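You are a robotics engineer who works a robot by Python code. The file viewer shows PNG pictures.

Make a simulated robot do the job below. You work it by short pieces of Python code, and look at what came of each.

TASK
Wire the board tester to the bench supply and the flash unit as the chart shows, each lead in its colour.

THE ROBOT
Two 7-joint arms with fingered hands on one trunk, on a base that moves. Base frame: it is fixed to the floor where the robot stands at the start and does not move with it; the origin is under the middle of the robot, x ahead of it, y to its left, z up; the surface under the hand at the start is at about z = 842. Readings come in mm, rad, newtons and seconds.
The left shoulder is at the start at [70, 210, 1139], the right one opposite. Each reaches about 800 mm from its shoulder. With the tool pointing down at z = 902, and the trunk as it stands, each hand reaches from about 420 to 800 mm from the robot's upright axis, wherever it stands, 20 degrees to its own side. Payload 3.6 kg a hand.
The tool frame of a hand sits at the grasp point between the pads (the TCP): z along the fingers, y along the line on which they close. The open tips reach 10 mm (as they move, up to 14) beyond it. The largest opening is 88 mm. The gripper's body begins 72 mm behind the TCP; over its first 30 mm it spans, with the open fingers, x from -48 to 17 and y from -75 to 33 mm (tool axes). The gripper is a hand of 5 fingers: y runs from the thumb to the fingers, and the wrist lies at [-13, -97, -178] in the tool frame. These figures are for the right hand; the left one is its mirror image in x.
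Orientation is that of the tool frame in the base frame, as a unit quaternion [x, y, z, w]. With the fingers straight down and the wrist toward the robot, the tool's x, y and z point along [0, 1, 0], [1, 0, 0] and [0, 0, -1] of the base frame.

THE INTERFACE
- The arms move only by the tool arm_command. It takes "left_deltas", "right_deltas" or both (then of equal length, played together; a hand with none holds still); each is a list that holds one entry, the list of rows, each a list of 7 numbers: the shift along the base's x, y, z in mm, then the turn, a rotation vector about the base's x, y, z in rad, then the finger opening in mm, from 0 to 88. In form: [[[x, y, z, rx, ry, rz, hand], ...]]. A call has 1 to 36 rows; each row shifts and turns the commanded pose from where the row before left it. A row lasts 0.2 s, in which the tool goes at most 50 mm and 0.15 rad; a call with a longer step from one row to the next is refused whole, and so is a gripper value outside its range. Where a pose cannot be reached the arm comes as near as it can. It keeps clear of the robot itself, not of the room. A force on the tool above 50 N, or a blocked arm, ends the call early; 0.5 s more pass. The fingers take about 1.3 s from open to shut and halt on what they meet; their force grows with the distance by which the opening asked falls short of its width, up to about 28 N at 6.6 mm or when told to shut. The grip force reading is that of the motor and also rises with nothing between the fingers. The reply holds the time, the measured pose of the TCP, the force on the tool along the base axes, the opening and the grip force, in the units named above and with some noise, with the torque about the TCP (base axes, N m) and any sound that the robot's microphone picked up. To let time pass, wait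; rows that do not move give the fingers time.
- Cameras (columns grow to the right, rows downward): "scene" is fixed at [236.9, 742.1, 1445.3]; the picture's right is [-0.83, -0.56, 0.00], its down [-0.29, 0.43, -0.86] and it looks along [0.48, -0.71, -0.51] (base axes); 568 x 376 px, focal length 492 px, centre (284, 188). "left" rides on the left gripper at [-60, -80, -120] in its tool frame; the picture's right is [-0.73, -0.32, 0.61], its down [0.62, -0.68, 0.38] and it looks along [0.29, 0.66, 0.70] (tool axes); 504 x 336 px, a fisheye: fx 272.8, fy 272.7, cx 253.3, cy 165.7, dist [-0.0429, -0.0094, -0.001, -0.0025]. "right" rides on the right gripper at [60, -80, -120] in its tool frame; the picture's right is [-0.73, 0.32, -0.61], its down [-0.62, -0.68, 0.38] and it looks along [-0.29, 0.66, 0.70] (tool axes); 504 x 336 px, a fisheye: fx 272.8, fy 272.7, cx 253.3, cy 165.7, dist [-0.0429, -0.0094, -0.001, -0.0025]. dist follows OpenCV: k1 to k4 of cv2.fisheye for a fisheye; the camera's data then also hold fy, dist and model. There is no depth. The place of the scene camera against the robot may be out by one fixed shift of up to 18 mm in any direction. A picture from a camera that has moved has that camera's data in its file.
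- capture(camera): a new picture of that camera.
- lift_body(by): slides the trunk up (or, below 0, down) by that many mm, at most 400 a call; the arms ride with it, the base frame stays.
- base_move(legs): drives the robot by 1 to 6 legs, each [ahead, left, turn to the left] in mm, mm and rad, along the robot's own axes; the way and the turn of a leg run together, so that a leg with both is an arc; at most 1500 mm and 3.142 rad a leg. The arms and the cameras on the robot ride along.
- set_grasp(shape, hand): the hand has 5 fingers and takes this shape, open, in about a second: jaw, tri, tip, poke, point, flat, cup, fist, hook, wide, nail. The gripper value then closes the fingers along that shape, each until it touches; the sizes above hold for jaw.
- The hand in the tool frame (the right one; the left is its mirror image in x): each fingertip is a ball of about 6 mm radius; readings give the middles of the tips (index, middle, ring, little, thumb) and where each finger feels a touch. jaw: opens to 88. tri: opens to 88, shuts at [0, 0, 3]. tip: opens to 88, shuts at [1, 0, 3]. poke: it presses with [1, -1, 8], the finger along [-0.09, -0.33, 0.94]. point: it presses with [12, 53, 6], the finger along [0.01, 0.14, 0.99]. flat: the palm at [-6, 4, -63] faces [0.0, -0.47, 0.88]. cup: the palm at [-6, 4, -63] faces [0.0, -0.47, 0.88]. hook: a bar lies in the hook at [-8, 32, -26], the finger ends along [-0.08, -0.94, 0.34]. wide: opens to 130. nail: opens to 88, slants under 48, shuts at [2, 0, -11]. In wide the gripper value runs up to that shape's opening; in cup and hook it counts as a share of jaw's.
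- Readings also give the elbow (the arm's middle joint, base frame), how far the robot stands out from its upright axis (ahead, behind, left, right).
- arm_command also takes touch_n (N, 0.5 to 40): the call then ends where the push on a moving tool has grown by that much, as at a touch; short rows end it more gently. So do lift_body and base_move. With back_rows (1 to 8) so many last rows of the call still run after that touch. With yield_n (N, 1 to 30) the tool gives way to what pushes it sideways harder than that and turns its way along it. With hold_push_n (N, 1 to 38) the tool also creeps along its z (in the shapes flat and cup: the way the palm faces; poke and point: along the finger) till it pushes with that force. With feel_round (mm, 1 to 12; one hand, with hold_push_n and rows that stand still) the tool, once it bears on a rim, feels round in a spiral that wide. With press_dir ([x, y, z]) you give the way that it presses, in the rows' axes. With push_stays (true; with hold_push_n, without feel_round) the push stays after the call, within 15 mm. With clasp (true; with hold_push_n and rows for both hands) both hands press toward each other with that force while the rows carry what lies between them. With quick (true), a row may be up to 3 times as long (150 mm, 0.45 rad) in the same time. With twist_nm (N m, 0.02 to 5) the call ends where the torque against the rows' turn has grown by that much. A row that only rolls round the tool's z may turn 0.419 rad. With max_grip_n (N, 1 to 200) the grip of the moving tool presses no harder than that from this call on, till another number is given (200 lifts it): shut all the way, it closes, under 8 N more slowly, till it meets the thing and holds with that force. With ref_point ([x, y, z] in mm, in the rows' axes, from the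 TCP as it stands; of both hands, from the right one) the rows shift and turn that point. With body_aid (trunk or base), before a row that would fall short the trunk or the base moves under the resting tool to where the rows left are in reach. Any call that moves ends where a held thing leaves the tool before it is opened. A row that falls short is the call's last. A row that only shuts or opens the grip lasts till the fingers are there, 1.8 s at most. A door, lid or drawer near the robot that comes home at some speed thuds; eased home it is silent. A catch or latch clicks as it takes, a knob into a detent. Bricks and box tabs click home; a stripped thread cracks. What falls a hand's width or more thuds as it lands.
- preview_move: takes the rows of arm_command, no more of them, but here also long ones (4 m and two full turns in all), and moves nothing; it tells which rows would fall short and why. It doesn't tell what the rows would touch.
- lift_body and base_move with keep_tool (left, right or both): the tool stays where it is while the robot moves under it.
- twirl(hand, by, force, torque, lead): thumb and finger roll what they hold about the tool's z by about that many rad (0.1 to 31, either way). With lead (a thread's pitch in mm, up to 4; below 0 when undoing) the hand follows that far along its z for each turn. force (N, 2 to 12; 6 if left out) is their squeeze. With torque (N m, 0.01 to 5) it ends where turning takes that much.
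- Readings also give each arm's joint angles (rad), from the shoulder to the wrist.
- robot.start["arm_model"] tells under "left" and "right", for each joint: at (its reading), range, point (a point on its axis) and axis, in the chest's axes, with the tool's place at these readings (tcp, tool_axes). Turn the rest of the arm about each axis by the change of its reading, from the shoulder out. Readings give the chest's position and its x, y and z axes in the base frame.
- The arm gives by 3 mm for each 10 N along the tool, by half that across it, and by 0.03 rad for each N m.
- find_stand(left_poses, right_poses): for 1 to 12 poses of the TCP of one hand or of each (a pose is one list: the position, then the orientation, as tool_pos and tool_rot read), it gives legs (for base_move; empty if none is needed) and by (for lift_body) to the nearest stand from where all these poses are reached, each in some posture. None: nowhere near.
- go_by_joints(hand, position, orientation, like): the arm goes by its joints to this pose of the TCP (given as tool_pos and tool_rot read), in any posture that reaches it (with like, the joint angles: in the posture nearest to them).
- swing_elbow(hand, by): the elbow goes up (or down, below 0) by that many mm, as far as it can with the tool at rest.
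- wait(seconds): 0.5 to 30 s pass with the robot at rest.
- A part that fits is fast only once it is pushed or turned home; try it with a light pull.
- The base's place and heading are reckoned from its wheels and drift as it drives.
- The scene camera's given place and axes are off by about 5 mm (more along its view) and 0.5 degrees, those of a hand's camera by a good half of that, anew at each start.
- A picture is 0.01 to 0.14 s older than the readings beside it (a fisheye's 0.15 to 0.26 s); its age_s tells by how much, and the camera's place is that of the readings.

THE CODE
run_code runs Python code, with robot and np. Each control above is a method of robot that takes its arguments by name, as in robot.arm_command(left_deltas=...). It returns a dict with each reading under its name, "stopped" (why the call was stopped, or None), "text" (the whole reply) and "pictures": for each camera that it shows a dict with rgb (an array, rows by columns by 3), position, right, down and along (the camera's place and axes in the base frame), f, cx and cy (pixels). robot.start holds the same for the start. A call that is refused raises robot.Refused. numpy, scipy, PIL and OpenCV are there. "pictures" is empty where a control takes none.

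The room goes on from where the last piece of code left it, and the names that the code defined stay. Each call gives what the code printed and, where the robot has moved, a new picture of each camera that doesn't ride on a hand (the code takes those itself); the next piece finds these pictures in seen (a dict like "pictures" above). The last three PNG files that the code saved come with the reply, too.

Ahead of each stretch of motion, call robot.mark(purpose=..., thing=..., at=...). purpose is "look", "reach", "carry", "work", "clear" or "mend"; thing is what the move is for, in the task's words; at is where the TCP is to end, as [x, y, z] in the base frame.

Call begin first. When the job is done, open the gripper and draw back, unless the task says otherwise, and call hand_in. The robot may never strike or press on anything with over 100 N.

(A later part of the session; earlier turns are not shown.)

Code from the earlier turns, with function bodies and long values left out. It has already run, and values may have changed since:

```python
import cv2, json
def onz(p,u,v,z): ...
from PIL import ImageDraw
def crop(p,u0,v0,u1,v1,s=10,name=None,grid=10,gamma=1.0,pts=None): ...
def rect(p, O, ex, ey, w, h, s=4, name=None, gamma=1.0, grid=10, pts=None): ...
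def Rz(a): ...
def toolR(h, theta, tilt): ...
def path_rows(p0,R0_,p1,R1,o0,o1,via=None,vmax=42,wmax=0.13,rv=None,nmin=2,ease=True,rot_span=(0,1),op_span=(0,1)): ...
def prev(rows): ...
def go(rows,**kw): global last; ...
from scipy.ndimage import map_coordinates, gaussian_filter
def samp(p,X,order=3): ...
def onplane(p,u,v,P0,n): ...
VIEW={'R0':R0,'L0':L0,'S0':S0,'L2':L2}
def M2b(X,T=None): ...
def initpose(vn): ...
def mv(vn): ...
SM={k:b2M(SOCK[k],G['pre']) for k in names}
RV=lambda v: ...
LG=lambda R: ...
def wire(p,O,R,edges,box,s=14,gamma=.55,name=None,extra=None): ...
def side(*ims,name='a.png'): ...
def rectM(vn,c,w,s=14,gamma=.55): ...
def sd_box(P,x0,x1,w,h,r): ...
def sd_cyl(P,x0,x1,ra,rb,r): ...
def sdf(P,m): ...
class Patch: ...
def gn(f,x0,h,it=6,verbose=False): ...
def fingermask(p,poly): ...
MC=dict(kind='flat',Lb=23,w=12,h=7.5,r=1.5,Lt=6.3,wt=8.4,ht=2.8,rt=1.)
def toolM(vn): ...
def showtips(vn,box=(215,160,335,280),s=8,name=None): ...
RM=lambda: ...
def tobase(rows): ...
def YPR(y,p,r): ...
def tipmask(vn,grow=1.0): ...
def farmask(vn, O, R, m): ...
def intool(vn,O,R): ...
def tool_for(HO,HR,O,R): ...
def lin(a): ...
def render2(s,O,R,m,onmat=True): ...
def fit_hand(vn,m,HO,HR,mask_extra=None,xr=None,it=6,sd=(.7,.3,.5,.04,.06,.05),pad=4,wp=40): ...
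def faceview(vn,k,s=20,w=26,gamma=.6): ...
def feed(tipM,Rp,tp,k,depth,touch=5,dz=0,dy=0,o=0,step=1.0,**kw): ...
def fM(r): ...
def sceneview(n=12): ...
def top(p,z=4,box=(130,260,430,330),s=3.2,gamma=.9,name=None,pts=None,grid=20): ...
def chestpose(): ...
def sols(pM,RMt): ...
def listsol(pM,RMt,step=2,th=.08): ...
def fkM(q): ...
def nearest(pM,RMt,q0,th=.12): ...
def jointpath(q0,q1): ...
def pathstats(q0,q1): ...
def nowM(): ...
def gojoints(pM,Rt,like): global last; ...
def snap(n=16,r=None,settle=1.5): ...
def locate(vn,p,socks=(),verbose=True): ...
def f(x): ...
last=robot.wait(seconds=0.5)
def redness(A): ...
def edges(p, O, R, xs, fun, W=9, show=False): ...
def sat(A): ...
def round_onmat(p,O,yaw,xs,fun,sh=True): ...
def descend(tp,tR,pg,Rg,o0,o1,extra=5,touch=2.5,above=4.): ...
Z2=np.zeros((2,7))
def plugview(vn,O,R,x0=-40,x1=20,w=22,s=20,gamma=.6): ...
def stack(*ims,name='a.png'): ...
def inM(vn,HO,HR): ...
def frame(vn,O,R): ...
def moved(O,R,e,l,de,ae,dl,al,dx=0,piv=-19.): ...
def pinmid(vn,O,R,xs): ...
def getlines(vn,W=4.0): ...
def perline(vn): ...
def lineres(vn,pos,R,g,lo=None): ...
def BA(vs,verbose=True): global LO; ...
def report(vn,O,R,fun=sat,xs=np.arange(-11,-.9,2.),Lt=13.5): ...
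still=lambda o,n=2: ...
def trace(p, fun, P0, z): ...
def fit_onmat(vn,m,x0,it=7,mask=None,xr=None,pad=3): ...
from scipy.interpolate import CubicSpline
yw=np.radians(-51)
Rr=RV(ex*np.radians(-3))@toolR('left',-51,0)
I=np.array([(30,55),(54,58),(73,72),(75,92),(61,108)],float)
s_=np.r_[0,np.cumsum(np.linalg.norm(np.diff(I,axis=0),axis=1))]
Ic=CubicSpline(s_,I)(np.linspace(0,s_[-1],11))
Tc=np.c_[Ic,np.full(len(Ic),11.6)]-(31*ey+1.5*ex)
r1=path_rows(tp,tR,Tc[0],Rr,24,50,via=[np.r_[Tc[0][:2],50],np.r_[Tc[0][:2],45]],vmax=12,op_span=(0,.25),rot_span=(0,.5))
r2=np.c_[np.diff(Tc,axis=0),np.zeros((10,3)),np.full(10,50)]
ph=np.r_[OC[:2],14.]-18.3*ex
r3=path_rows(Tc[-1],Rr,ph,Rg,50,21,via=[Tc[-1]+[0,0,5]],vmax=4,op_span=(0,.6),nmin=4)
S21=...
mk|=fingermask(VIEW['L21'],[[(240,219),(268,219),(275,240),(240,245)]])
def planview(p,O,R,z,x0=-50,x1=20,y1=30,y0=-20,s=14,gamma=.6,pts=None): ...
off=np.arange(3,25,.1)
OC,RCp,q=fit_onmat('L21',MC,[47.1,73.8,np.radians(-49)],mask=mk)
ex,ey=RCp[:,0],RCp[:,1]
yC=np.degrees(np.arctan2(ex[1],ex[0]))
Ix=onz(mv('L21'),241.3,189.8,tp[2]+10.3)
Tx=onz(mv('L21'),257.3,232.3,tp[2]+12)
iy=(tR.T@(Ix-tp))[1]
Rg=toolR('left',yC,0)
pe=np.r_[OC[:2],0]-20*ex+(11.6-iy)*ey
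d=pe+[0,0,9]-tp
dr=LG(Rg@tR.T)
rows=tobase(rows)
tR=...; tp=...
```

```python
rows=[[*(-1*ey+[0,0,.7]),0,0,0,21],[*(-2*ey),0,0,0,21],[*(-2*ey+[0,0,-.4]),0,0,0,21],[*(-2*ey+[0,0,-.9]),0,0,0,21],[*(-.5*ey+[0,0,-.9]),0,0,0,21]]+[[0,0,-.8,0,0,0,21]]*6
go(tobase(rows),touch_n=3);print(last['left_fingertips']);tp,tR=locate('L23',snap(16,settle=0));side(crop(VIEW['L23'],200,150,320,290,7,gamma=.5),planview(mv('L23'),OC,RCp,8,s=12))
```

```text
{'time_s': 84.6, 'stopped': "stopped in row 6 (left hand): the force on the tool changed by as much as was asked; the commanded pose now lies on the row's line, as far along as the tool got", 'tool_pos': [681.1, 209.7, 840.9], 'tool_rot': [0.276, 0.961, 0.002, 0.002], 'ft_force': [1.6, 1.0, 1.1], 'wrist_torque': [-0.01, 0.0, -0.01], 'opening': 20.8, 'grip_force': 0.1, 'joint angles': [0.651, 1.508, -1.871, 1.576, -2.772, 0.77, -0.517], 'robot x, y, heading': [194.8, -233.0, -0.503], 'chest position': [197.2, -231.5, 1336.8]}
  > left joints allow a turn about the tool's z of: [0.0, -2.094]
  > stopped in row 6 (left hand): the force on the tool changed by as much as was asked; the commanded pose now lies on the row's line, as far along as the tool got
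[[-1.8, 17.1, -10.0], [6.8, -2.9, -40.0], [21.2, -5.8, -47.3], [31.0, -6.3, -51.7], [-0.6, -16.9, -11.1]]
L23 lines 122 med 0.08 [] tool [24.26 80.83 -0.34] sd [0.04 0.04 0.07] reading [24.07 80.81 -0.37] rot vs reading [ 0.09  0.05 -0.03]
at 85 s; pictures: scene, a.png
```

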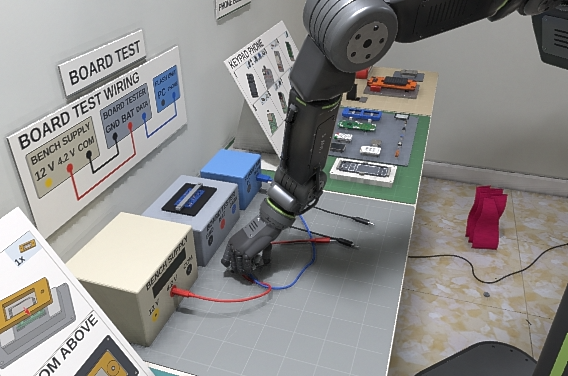

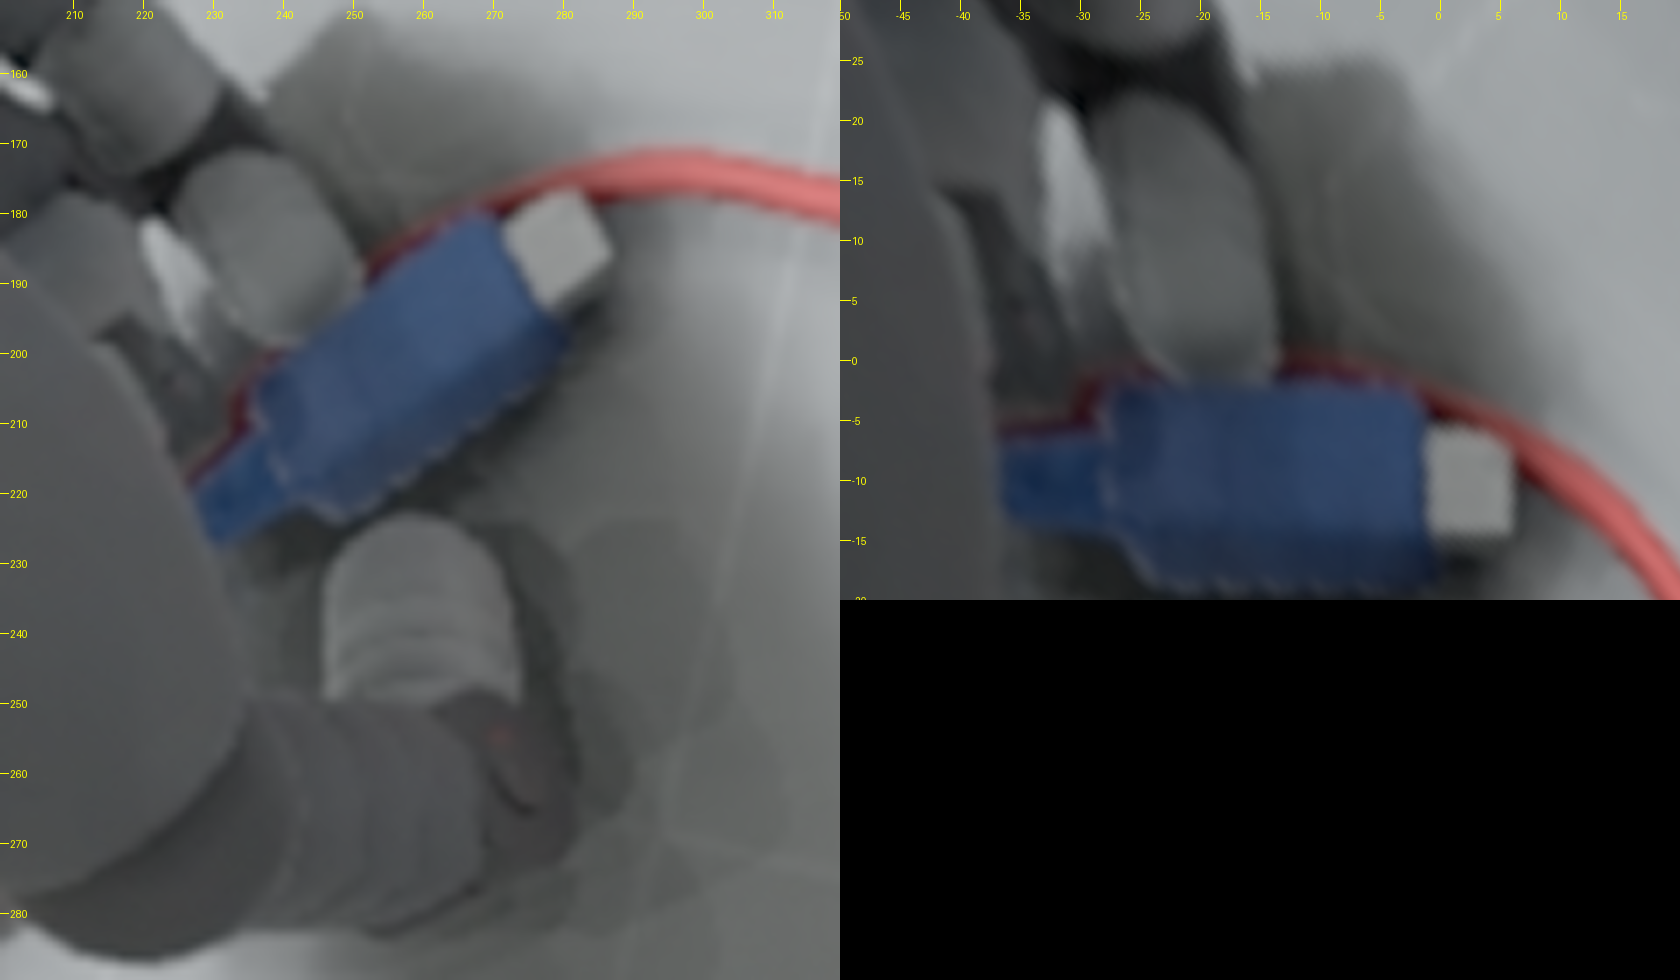

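```python
go(tobase([[0,0,0,0,0,0,21]]+[[*(-1.4*ey),0,0,0,21]]*7+[[0,0,0,0,0,0,21]]*2),hold_push_n=4);print(last['left_fingertips']);tp,tR=locate('L24',snap(16,settle=0));side(crop(VIEW['L24'],200,150,320,290,7,gamma=.5),planview(mv('L24'),OC,RCp,8,y1=20,y0=-35,s=12))
```

```text
{'time_s': 87.3, 'stopped': None, 'tool_pos': [675.7, 202.8, 839.8], 'tool_rot': [0.276, 0.961, 0.002, 0.002], 'ft_force': [0.0, 1.8, 3.1], 'wrist_torque': [0.01, -0.02, 0.02], 'opening': 20.5, 'grip_force': 0.1, 'joint angles': [0.648, 1.504, -1.868, 1.606, -2.786, 0.799, -0.499], 'robot x, y, heading': [194.7, -233.0, -0.503], 'chest position': [197.3, -231.7, 1336.5]}
  > left_mean force: [0.96, 2.43, 4.35]
  > right_mean force: [-0.36, 0.23, 0.08]
  > left joints allow a turn about the tool's z of: [0.0, -2.094]
[[-1.7, 16.6, -11.3], [6.8, -2.9, -40.0], [21.2, -5.8, -47.3], [31.0, -6.3, -51.7], [-0.6, -16.9, -11.1]]
L24 lines 129 med 0.07 [] tool [18.02 74.25 -0.35] sd [0.04 0.03 0.06] reading [17.02 75.61 -1.47] rot vs reading [ 0.13 -0.08  0.01]
at 87 s; pictures: scene, a.png
```

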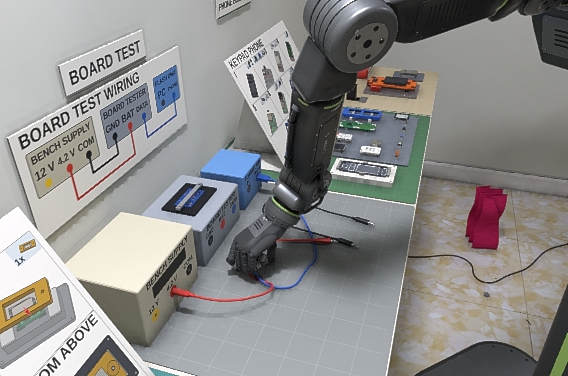

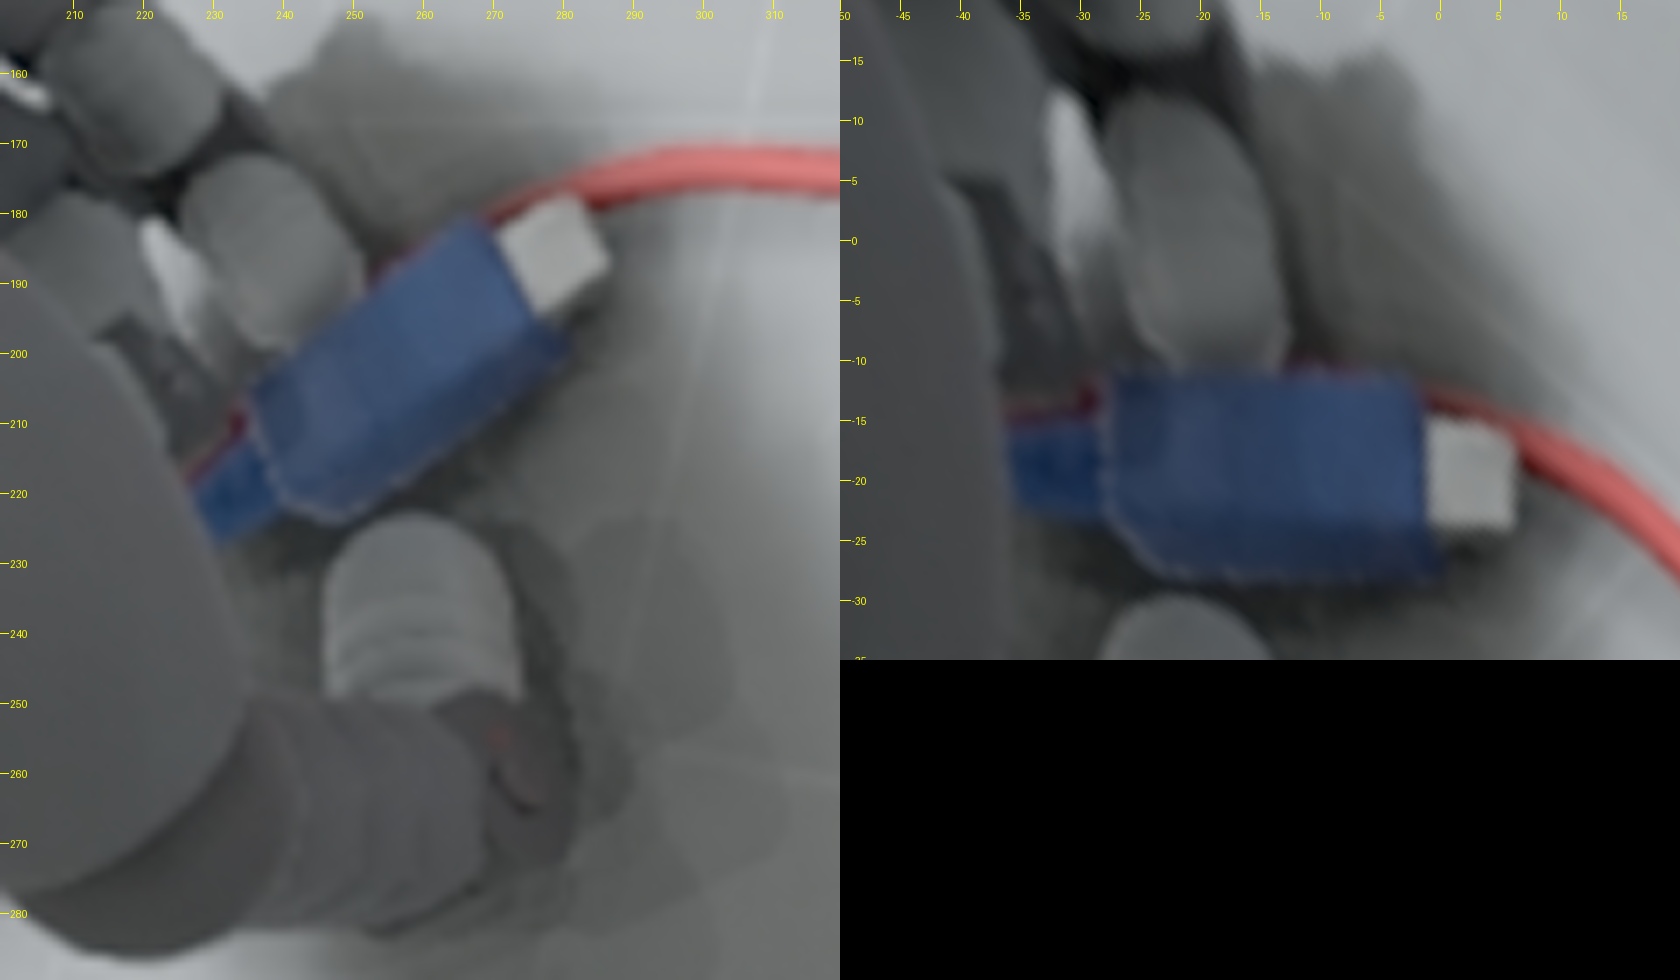

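```python
robot.mark(purpose='work',thing='red cord, drawn off the small blue plug',at=M2b(tp+16*ey).tolist())
go(tobase([[*(2*ey),0,0,0,21+3*(i+1)] for i in range(8)]),hold_push_n=2.5);print(last['left_fingertips'])
go(tobase([[0,0,6,0,0,0,45],[*(-1*ey+[0,0,8]),0,0,0,42],[*(-5*ey+[0,0,3]),0,0,0,30],[*(-5*ey),0,0,0,21],[*(-2*ey),0,0,0,21],*still(21,3)]))
tp,tR=locate('L25',snap(16,settle=0));side(crop(VIEW['L25'],200,130,340,290,6,gamma=.5),planview(mv('L25'),OC,RCp,6,y1=30,y0=-35,s=12))
```

```text
{'time_s': 89.5, 'stopped': None, 'tool_pos': [684.6, 215.1, 840.0], 'tool_rot': [0.277, 0.961, 0.003, 0.002], 'ft_force': [1.5, -0.2, 2.8], 'wrist_torque': [0.08, -0.03, -0.04], 'opening': 46.0, 'grip_force': 0.0, 'joint angles': [0.644, 1.501, -1.864, 1.548, -2.766, 0.75, -0.525], 'robot x, y, heading': [194.8, -232.9, -0.503], 'chest position': [195.8, -233.3, 1335.8]}
  > left joints allow a turn about the tool's z of: [0.0, -1.92]
[[0.5, 32.2, -10.5], [6.8, -2.9, -40.0], [21.2, -5.8, -47.3], [31.0, -6.3, -51.7], [-0.8, -29.1, -11.7]]
{'time_s': 91.7, 'stopped': None, 'tool_pos': [677.6, 204.8, 857.9], 'tool_rot': [0.276, 0.961, 0.001, 0.002], 'ft_force': [0.1, -0.6, -1.1], 'wrist_torque': [-0.01, 0.04, -0.03], 'opening': 20.6, 'grip_force': 0.1, 'joint angles': [0.656, 1.559, -1.841, 1.655, -2.765, 0.808, -0.548], 'robot x, y, heading': [194.8, -233.0, -0.503], 'chest position': [196.8, -232.9, 1337.0]}
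  > left_mean force: [-0.12, 0.01, 0.15]
  > right_mean force: [-0.14, 0.2, 0.05]
  > left joints allow a turn about the tool's z of: [0.0, -2.269]
L25 lines 163 med 0.05 [] tool [19.63 75.55 15.67] sd [0.04 0.04 0.06] reading [19.39 77.03 16.63] rot vs reading [ 0.09  0.09 -0.05]
at 92 s; pictures: scene, a.png
```

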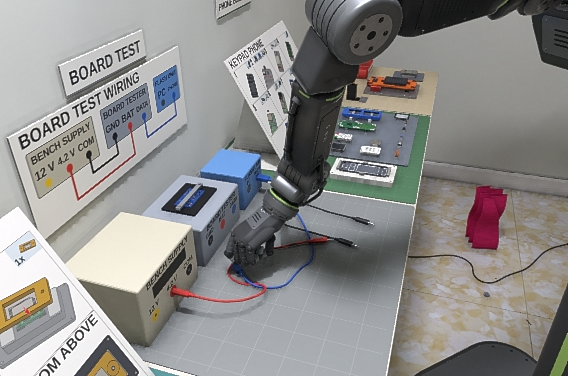

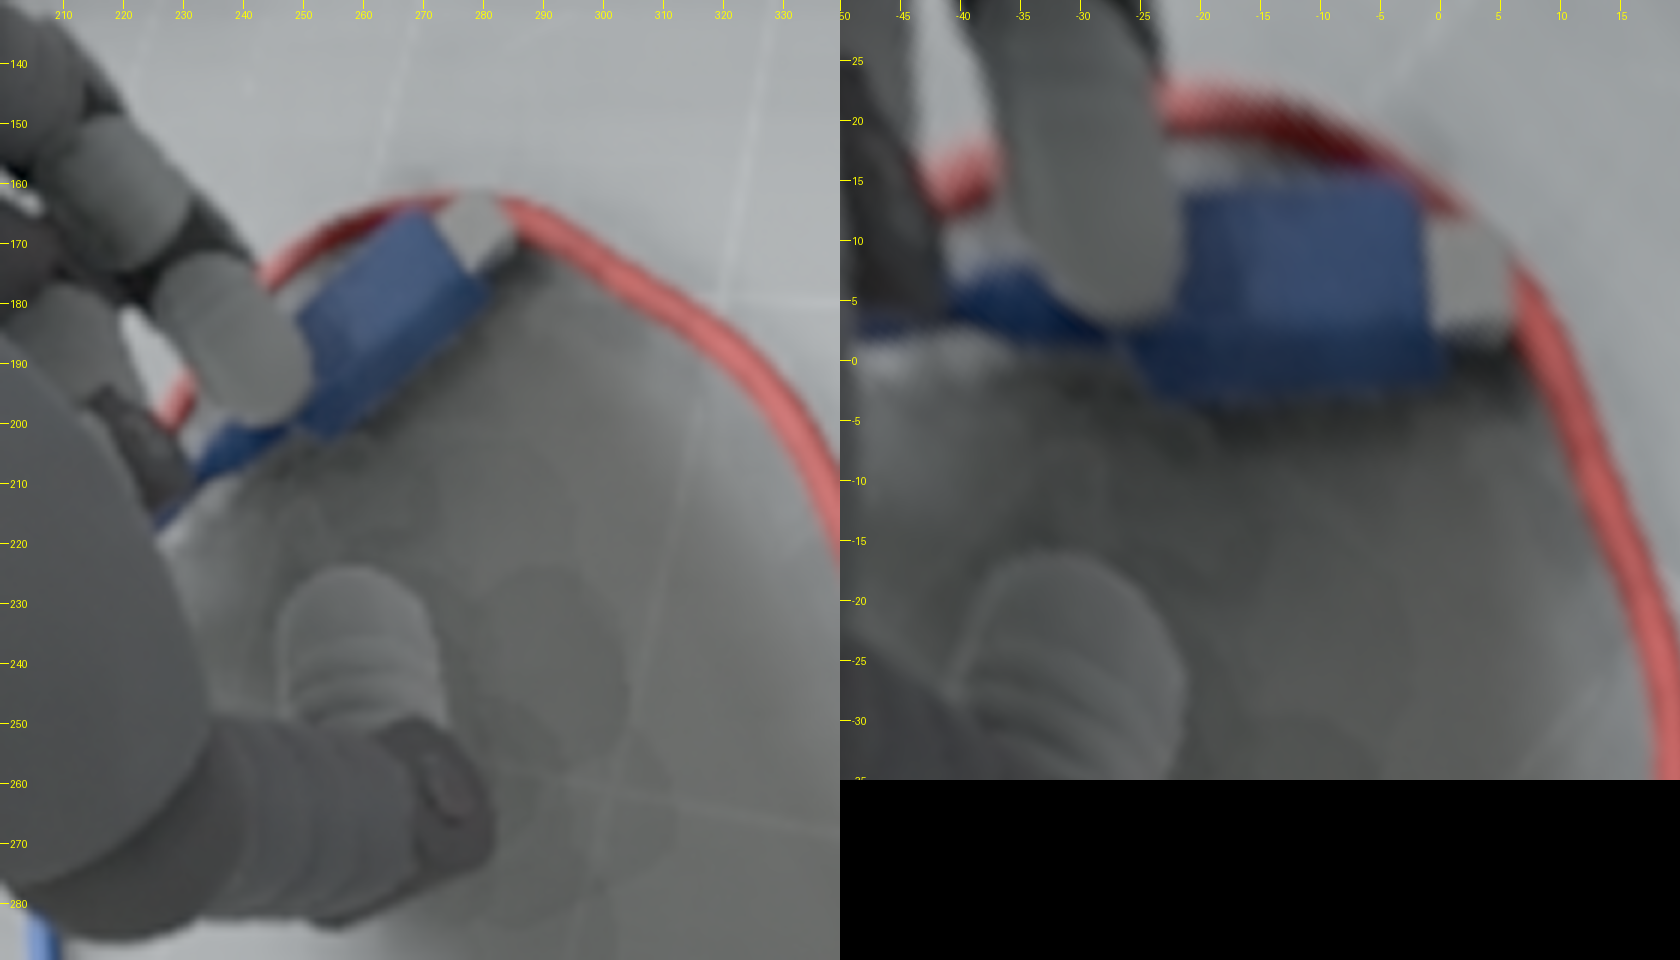

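```python
S25=sceneview(24)
O_=OC+ey*7.0-ex*1.0;y_=np.radians(yC+2.5);R_=Rz(y_)
side(planview(mv('L25'),O_,R_,8.,s=12),planview(S25,O_,R_,8.,s=12))
off=np.arange(3,30,.1)
for x in (-38,-34,-18,-14,-10,-5):
    row=[]
    for z in (2,4,6,8):
        X=np.r_[O_[:2],z]+R_[:,0]*x+off[:,None]*R_[:,1];row.append('%d:%.1f/%.1f'%(z,*[off[gaussian_filter(sat(samp(p,X)),8).argmax()] for p in(mv('L25'),S25)]))
    print(x,row)
tp,tR=toolM('L25');p=mv('L25')
for nm,uv in dict(tip=(241.3,189.8),distal_base=(234,180),dip=(233,168),mid=(219,161),pip=(212,143)).items(): print(nm,tR.T@(onplane(p,*uv,tp+tR@[-3,0,0],tR[:,0])-tp))
```

```text
-38 ['2:14.3/14.5', '4:11.6/16.3', '6:9.3/17.6', '8:7.2/18.9']
-34 ['2:8.9/16.0', '4:29.9/17.4', '6:10.6/18.7', '8:9.0/19.7']
-18 ['2:18.1/17.5', '4:16.3/18.3', '6:14.4/18.7', '8:12.5/18.4']
-14 ['2:17.2/17.3', '4:15.5/17.1', '6:13.8/16.8', '8:12.1/16.3']
-10 ['2:15.8/15.5', '4:14.2/15.1', '6:12.6/14.2', '8:10.9/13.2']
-5 ['2:13.9/12.4', '4:12.3/11.2', '6:10.6/10.0', '8:9.0/9.4']
tip [ -3.    13.28 -12.43]
distal_base [ -3.    19.25 -16.28]
dip [ -3.    31.81 -11.88]
mid [ -3.    30.47 -24.99]
pip [ -3.    46.86 -25.77]
at 92 s; pictures: a.png
```

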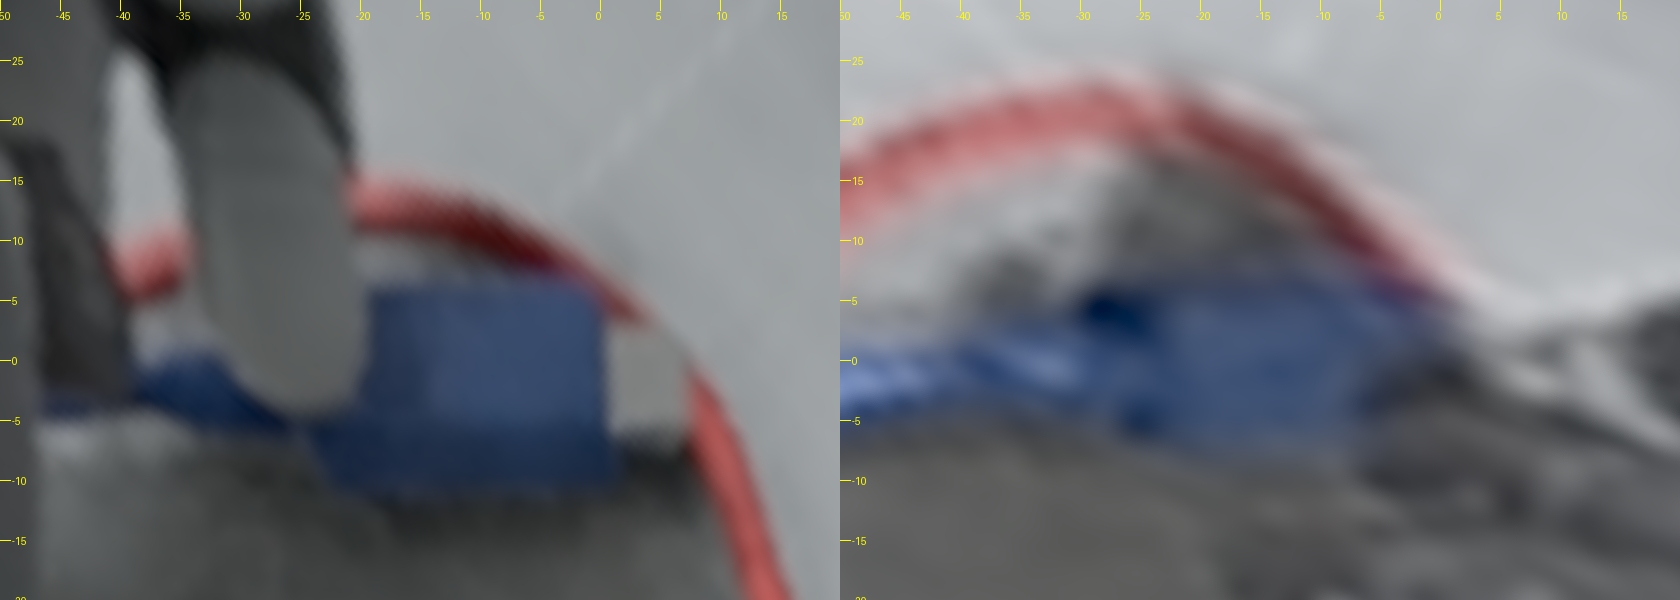

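```python
ex,ey=R_[:,0],R_[:,1];OC=O_+.4*ey+.5*ex;RCp=R_;yC=np.degrees(y_);Rg=toolR('left',yC,0)
pe=np.r_[OC[:2],0]-20.5*ex+(11.5-15.2)*ey;d=pe+[0,0,11]-tp;dr=LG(Rg@tR.T);print(d)
rows=[[*(d*f),*(dr*f),21] for f in(.3,.45,.25)]+[[0,0,-3.5,0,0,0,21],[0,0,-3.5,0,0,0,21],[0,0,-2.5,0,0,0,21]]+[[*(-.2*ey+[0,0,-.9]),0,0,0,21]]*9
rows=tobase(rows)
if prev(rows):
    robot.mark(purpose='reach',thing='small plug of the blue lead',at=M2b(pe+[0,0,-3]).tolist())
    go(rows,touch_n=2.5);print(last['left_fingertips']);tp,tR=locate('L26',snap(16,settle=0));side(crop(VIEW['L26'],200,150,320,290,7,gamma=.5),planview(mv('L26'),OC,RCp,8,s=12))
```

```text
[16.2  15.89 -4.67]
preview: every row is in reach
{'time_s': 95.4, 'stopped': "stopped in row 14 (left hand): the force on the tool changed by as much as was asked; the commanded pose now lies on the row's line, as far along as the tool got", 'tool_pos': [687.7, 223.8, 838.9], 'tool_rot': [0.252, 0.968, -0.001, 0.0], 'ft_force': [-0.7, 0.7, 1.9], 'wrist_torque': [0.03, -0.01, 0.01], 'opening': 20.7, 'grip_force': 0.0, 'joint angles': [0.634, 1.491, -1.841, 1.504, -2.691, 0.735, -0.557], 'robot x, y, heading': [194.7, -233.0, -0.503], 'chest position': [196.5, -233.0, 1337.0]}
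  > left joints allow a turn about the tool's z of: [0.0, -1.745]
  > stopped in row 14 (left hand): the force on the tool changed by as much as was asked; the commanded pose now lies on the row's line, as far along as the tool got
[[-2.7, 17.8, -9.7], [7.4, -2.9, -39.0], [21.2, -5.8, -47.3], [29.7, -7.0, -51.8], [-0.7, -16.9, -11.2]]
L26 lines 95 med 0.04 [] tool [35.   90.44 -2.74] sd [0.04 0.04 0.11] reading [34.2  92.64 -2.37] rot vs reading [ 0.06 -0.04 -0.06]
at 95 s; pictures: scene, a.png
```

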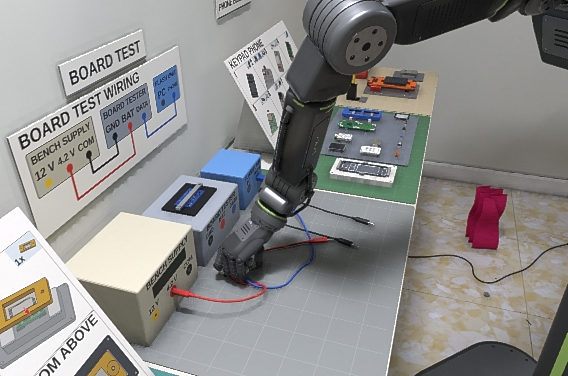

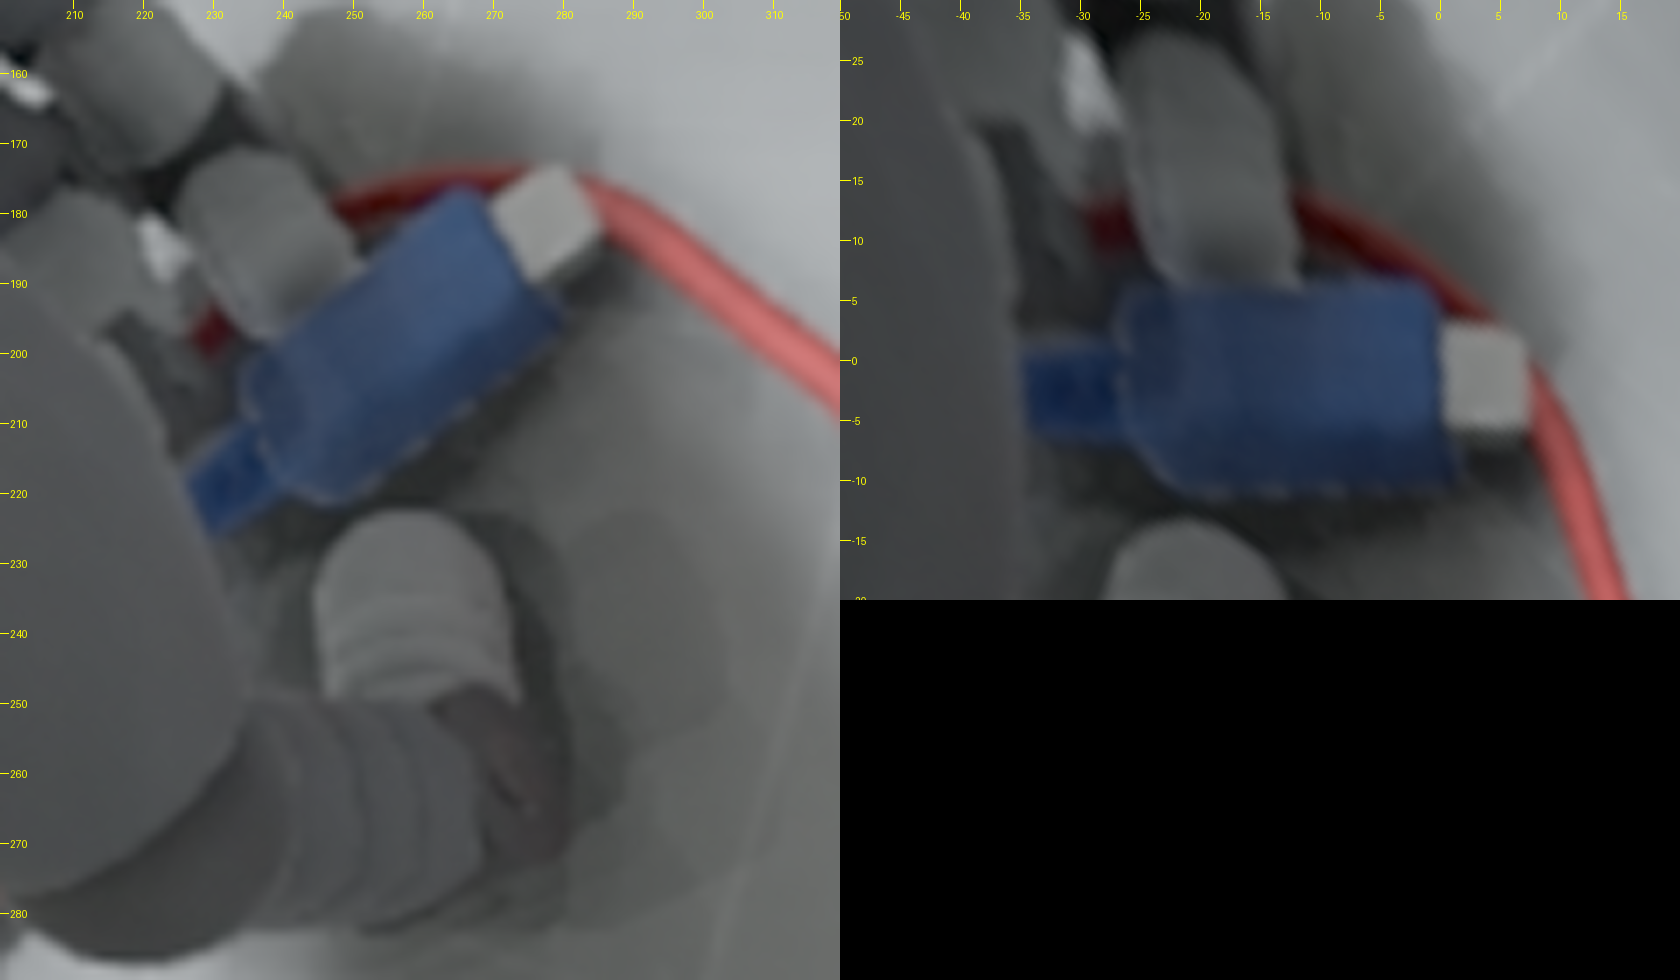

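```python
go([[0,0,0,0,0,0,0]]*2,hold_push_n=3,max_grip_n=7);print(last['left_fingertips'])
tp,tR=locate('L27',snap(16,settle=0));side(crop(VIEW['L27'],200,150,320,290,7,gamma=.5),planview(mv('L27'),OC,RCp,8,s=12))
```

```text
{'time_s': 96.8, 'stopped': None, 'tool_pos': [688.1, 223.7, 838.9], 'tool_rot': [0.252, 0.968, -0.001, 0.0], 'ft_force': [0.5, 0.4, 2.0], 'wrist_torque': [0.04, 0.01, -0.02], 'opening': 9.2, 'grip_force': 6.9, 'joint angles': [0.634, 1.491, -1.84, 1.504, -2.691, 0.735, -0.559], 'robot x, y, heading': [194.8, -233.0, -0.503], 'chest position': [196.8, -233.0, 1337.0]}
  > left_mean force: [0.62, 0.83, 1.98]
  > left_touch: [[-1.3, 4.9, -8.8], -, -, -, [-1.2, -8.4, -9.5]]
  > right_mean force: [-0.04, -0.05, -0.09]
  > left joints allow a turn about the tool's z of: [0.0, -1.745]
[[-3.4, 10.1, -9.6], [7.2, -2.8, -44.6], [21.1, -5.9, -50.0], [30.0, -7.3, -54.8], [-2.2, -12.1, -12.3]]
L27 lines 92 med 0.05 [] tool [35.49 90.3  -2.94] sd [0.04 0.05 0.1 ] reading [34.56 92.43 -2.37] rot vs reading [-0.02  0.02 -0.07]
at 97 s; pictures: scene, a.png
```

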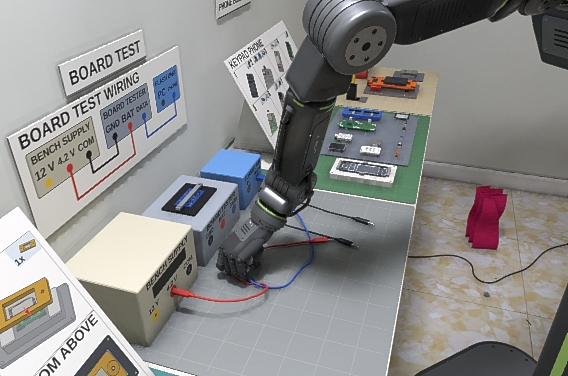

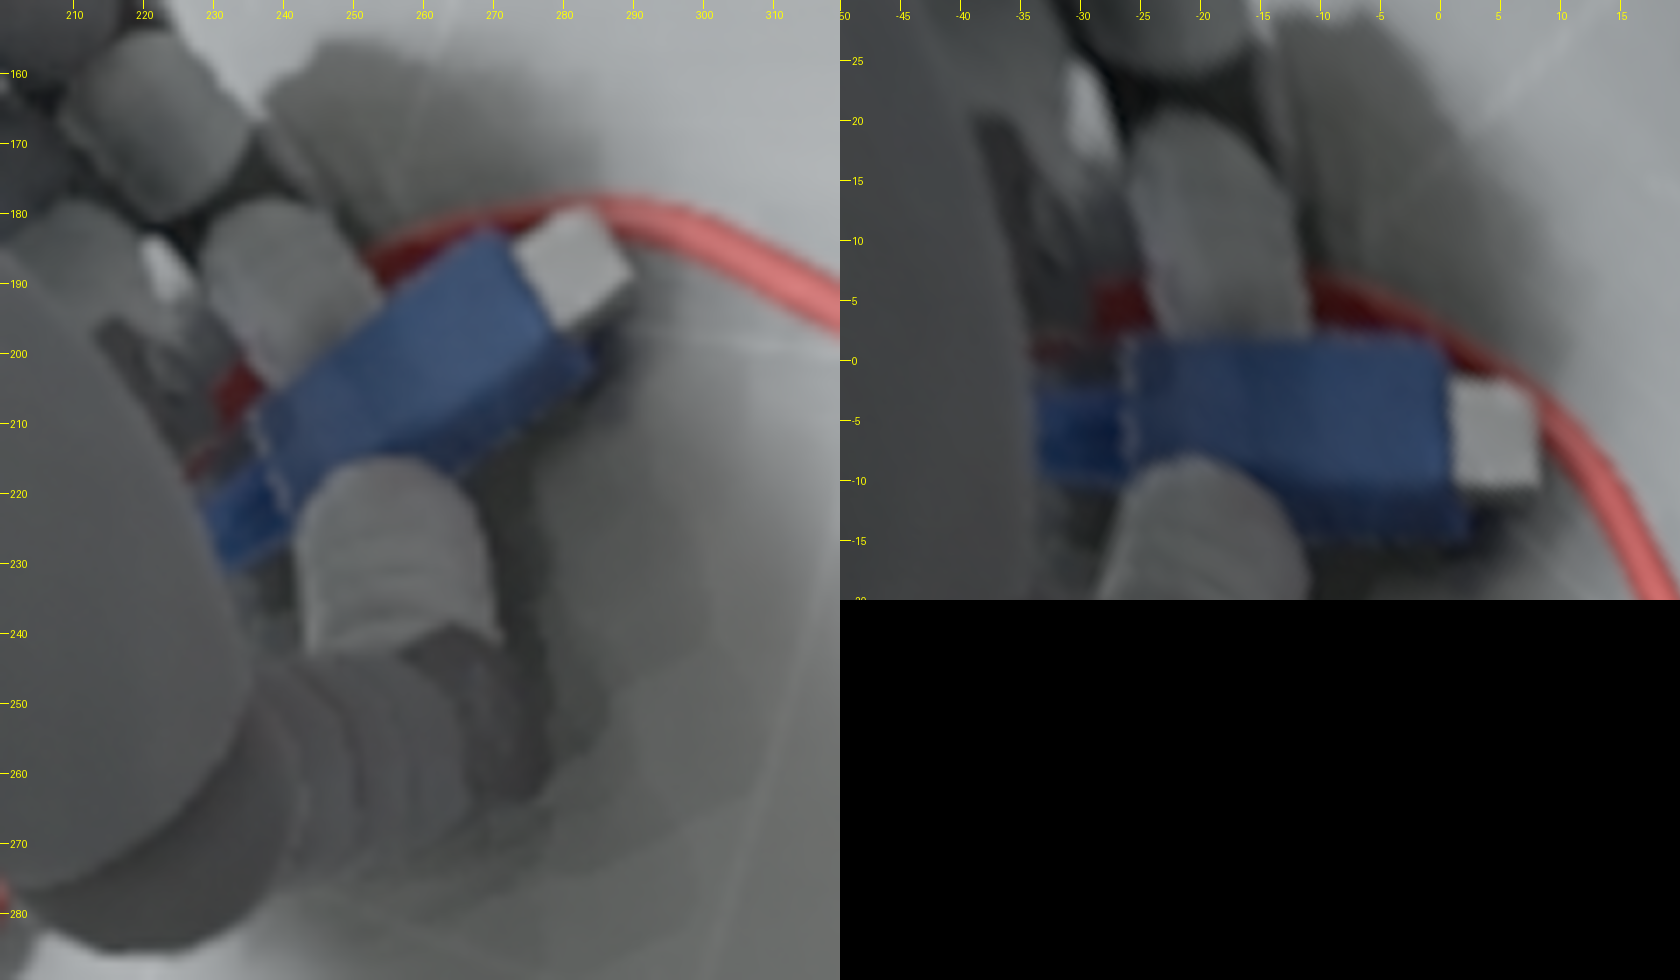

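```python
def flatedges(vn,O,R,m,xs=(-10,-8,-6,-4,-2.5)):
    # outline of a flat blue plug: far top edge and near bottom edge, tip outline, in the plug's axes
    p=mv(vn);blue=lambda A:(A[...,2]-A[...,0])/(A.mean(-1)+30);t=np.arange(-3,3,.05);out=[]
    e,l=frame(vn,O,R)
    for c,sg in((np.array([0,m['w']/2-.35,m['h']/2-.35]),-1),(np.array([0,-m['w']/2+.35,-m['h']/2+.35]),1)):
        v=[]
        for x in xs:
            F=np.mean([blue(samp(p,O+R@(c+[x+dx,0,0])+t[:,None]*e)) for dx in(-.5,0,.5)],0);F=np.maximum(F,0);g=np.gradient(gaussian_filter(F,6))*sg;v.append(t[g.argmax()])
        out.append(v)
    return np.array(out)
O27=OC-3.8*ey+1.0*ex;R27=RCp
mk=cv2.dilate((sat(VIEW['L27']['rgb'])>.1).astype(np.uint8),np.ones((3,3),np.uint8))>0
print(flatedges('L27',O27,R27,MC))
HO,HR=intool('L27',O27,R27);print(HO,HR[:,0])
tp,tR=toolM('L27')
r0=np.array([[0,0,7,0,0,0,0],[0,0,8,0,0,0,0],[0,0,8,0,0,0,0]]);p1=tp+[0,0,23]
P1=np.array([40,-30,42.]);R1=toolR('left',-42,0)
pi_,Ri=tool_for(HO,HR,SM['DATA']+[-6-20,0,0],np.eye(3));print(pi_)
r1=path_rows(p1,tR,P1,R1,0,0,via=[p1+[5,-25,25]],vmax=14,wmax=.11);r2=path_rows(P1,R1,pi_,Ri,0,0,via=[P1+[5,-130,5],pi_+[-10,-60,5]],vmax=14,wmax=.11)
prev(tobase(np.vstack([r0,r1,r2,[[27,0,0,0,0,0,0]]])))
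rows=tobase(np.vstack([r0,r1,Z2]))
if prev(rows):
    robot.mark(purpose='carry',thing='small plug of the blue lead to DATA',at=M2b(pi_).tolist())
    go(rows,max_grip_n=12);print(last['left_fingertips'],fM(last))
    tp,tR=locate('L28',snap(16,settle=0.3));stack(plugview('L27',O27,R27,w=20),plugview('L28',*inM('L28',HO,HR),w=20))
    S28=sceneview();top(S28,name='b.png',box=(130,260,480,330),s=2.6);crop(VIEW['L28'],0,0,504,336,2.5,'c.png',grid=20,gamma=.7)
```

```text
[[ 0.7   0.6   0.6   0.4   0.15]
 [-0.85 -0.85 -0.9  -0.9  -0.9 ]]
[-20.94   0.82  -6.89] [-1. -0.  0.]
[ 54.43 -41.03  34.81]
preview: every row is in reach
preview: every row is in reach
{'time_s': 100.5, 'stopped': None, 'tool_pos': [725.1, 108.5, 883.1], 'tool_rot': [0.232, 0.973, -0.003, -0.002], 'ft_force': [0.3, 1.0, -0.1], 'wrist_torque': [0.02, -0.04, -0.02], 'opening': 7.9, 'grip_force': 12.4, 'joint angles': [0.763, 1.454, -1.665, 1.742, -2.531, 1.134, -0.698], 'robot x, y, heading': [194.8, -233.0, -0.503], 'chest position': [197.1, -233.1, 1337.0]}
  > left_mean force: [-0.16, -0.03, 0.21]
  > left_touch: [[0.5, 5.1, -7.7], -, -, -, [-0.6, -8.3, -8.9]]
  > right_mean force: [0.34, 0.24, 0.06]
  > left joints allow a turn about the tool's z of: [0.349, -4.538]
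[[-2.5, 9.5, -9.8], [6.9, -2.2, -49.4], [20.6, -4.0, -54.2], [30.2, -6.3, -58.1], [-1.3, -11.9, -11.5]] [-0.16  0.01  0.21]
L28 lines 169 med 0.05 [] tool [ 39.57 -29.62  41.16] sd [0.07 0.06 0.11] reading [ 39.44 -28.46  41.83] rot vs reading [ 0.05 -0.02  0.02]
at 101 s; pictures: scene, a.png, b.png, c.png
```

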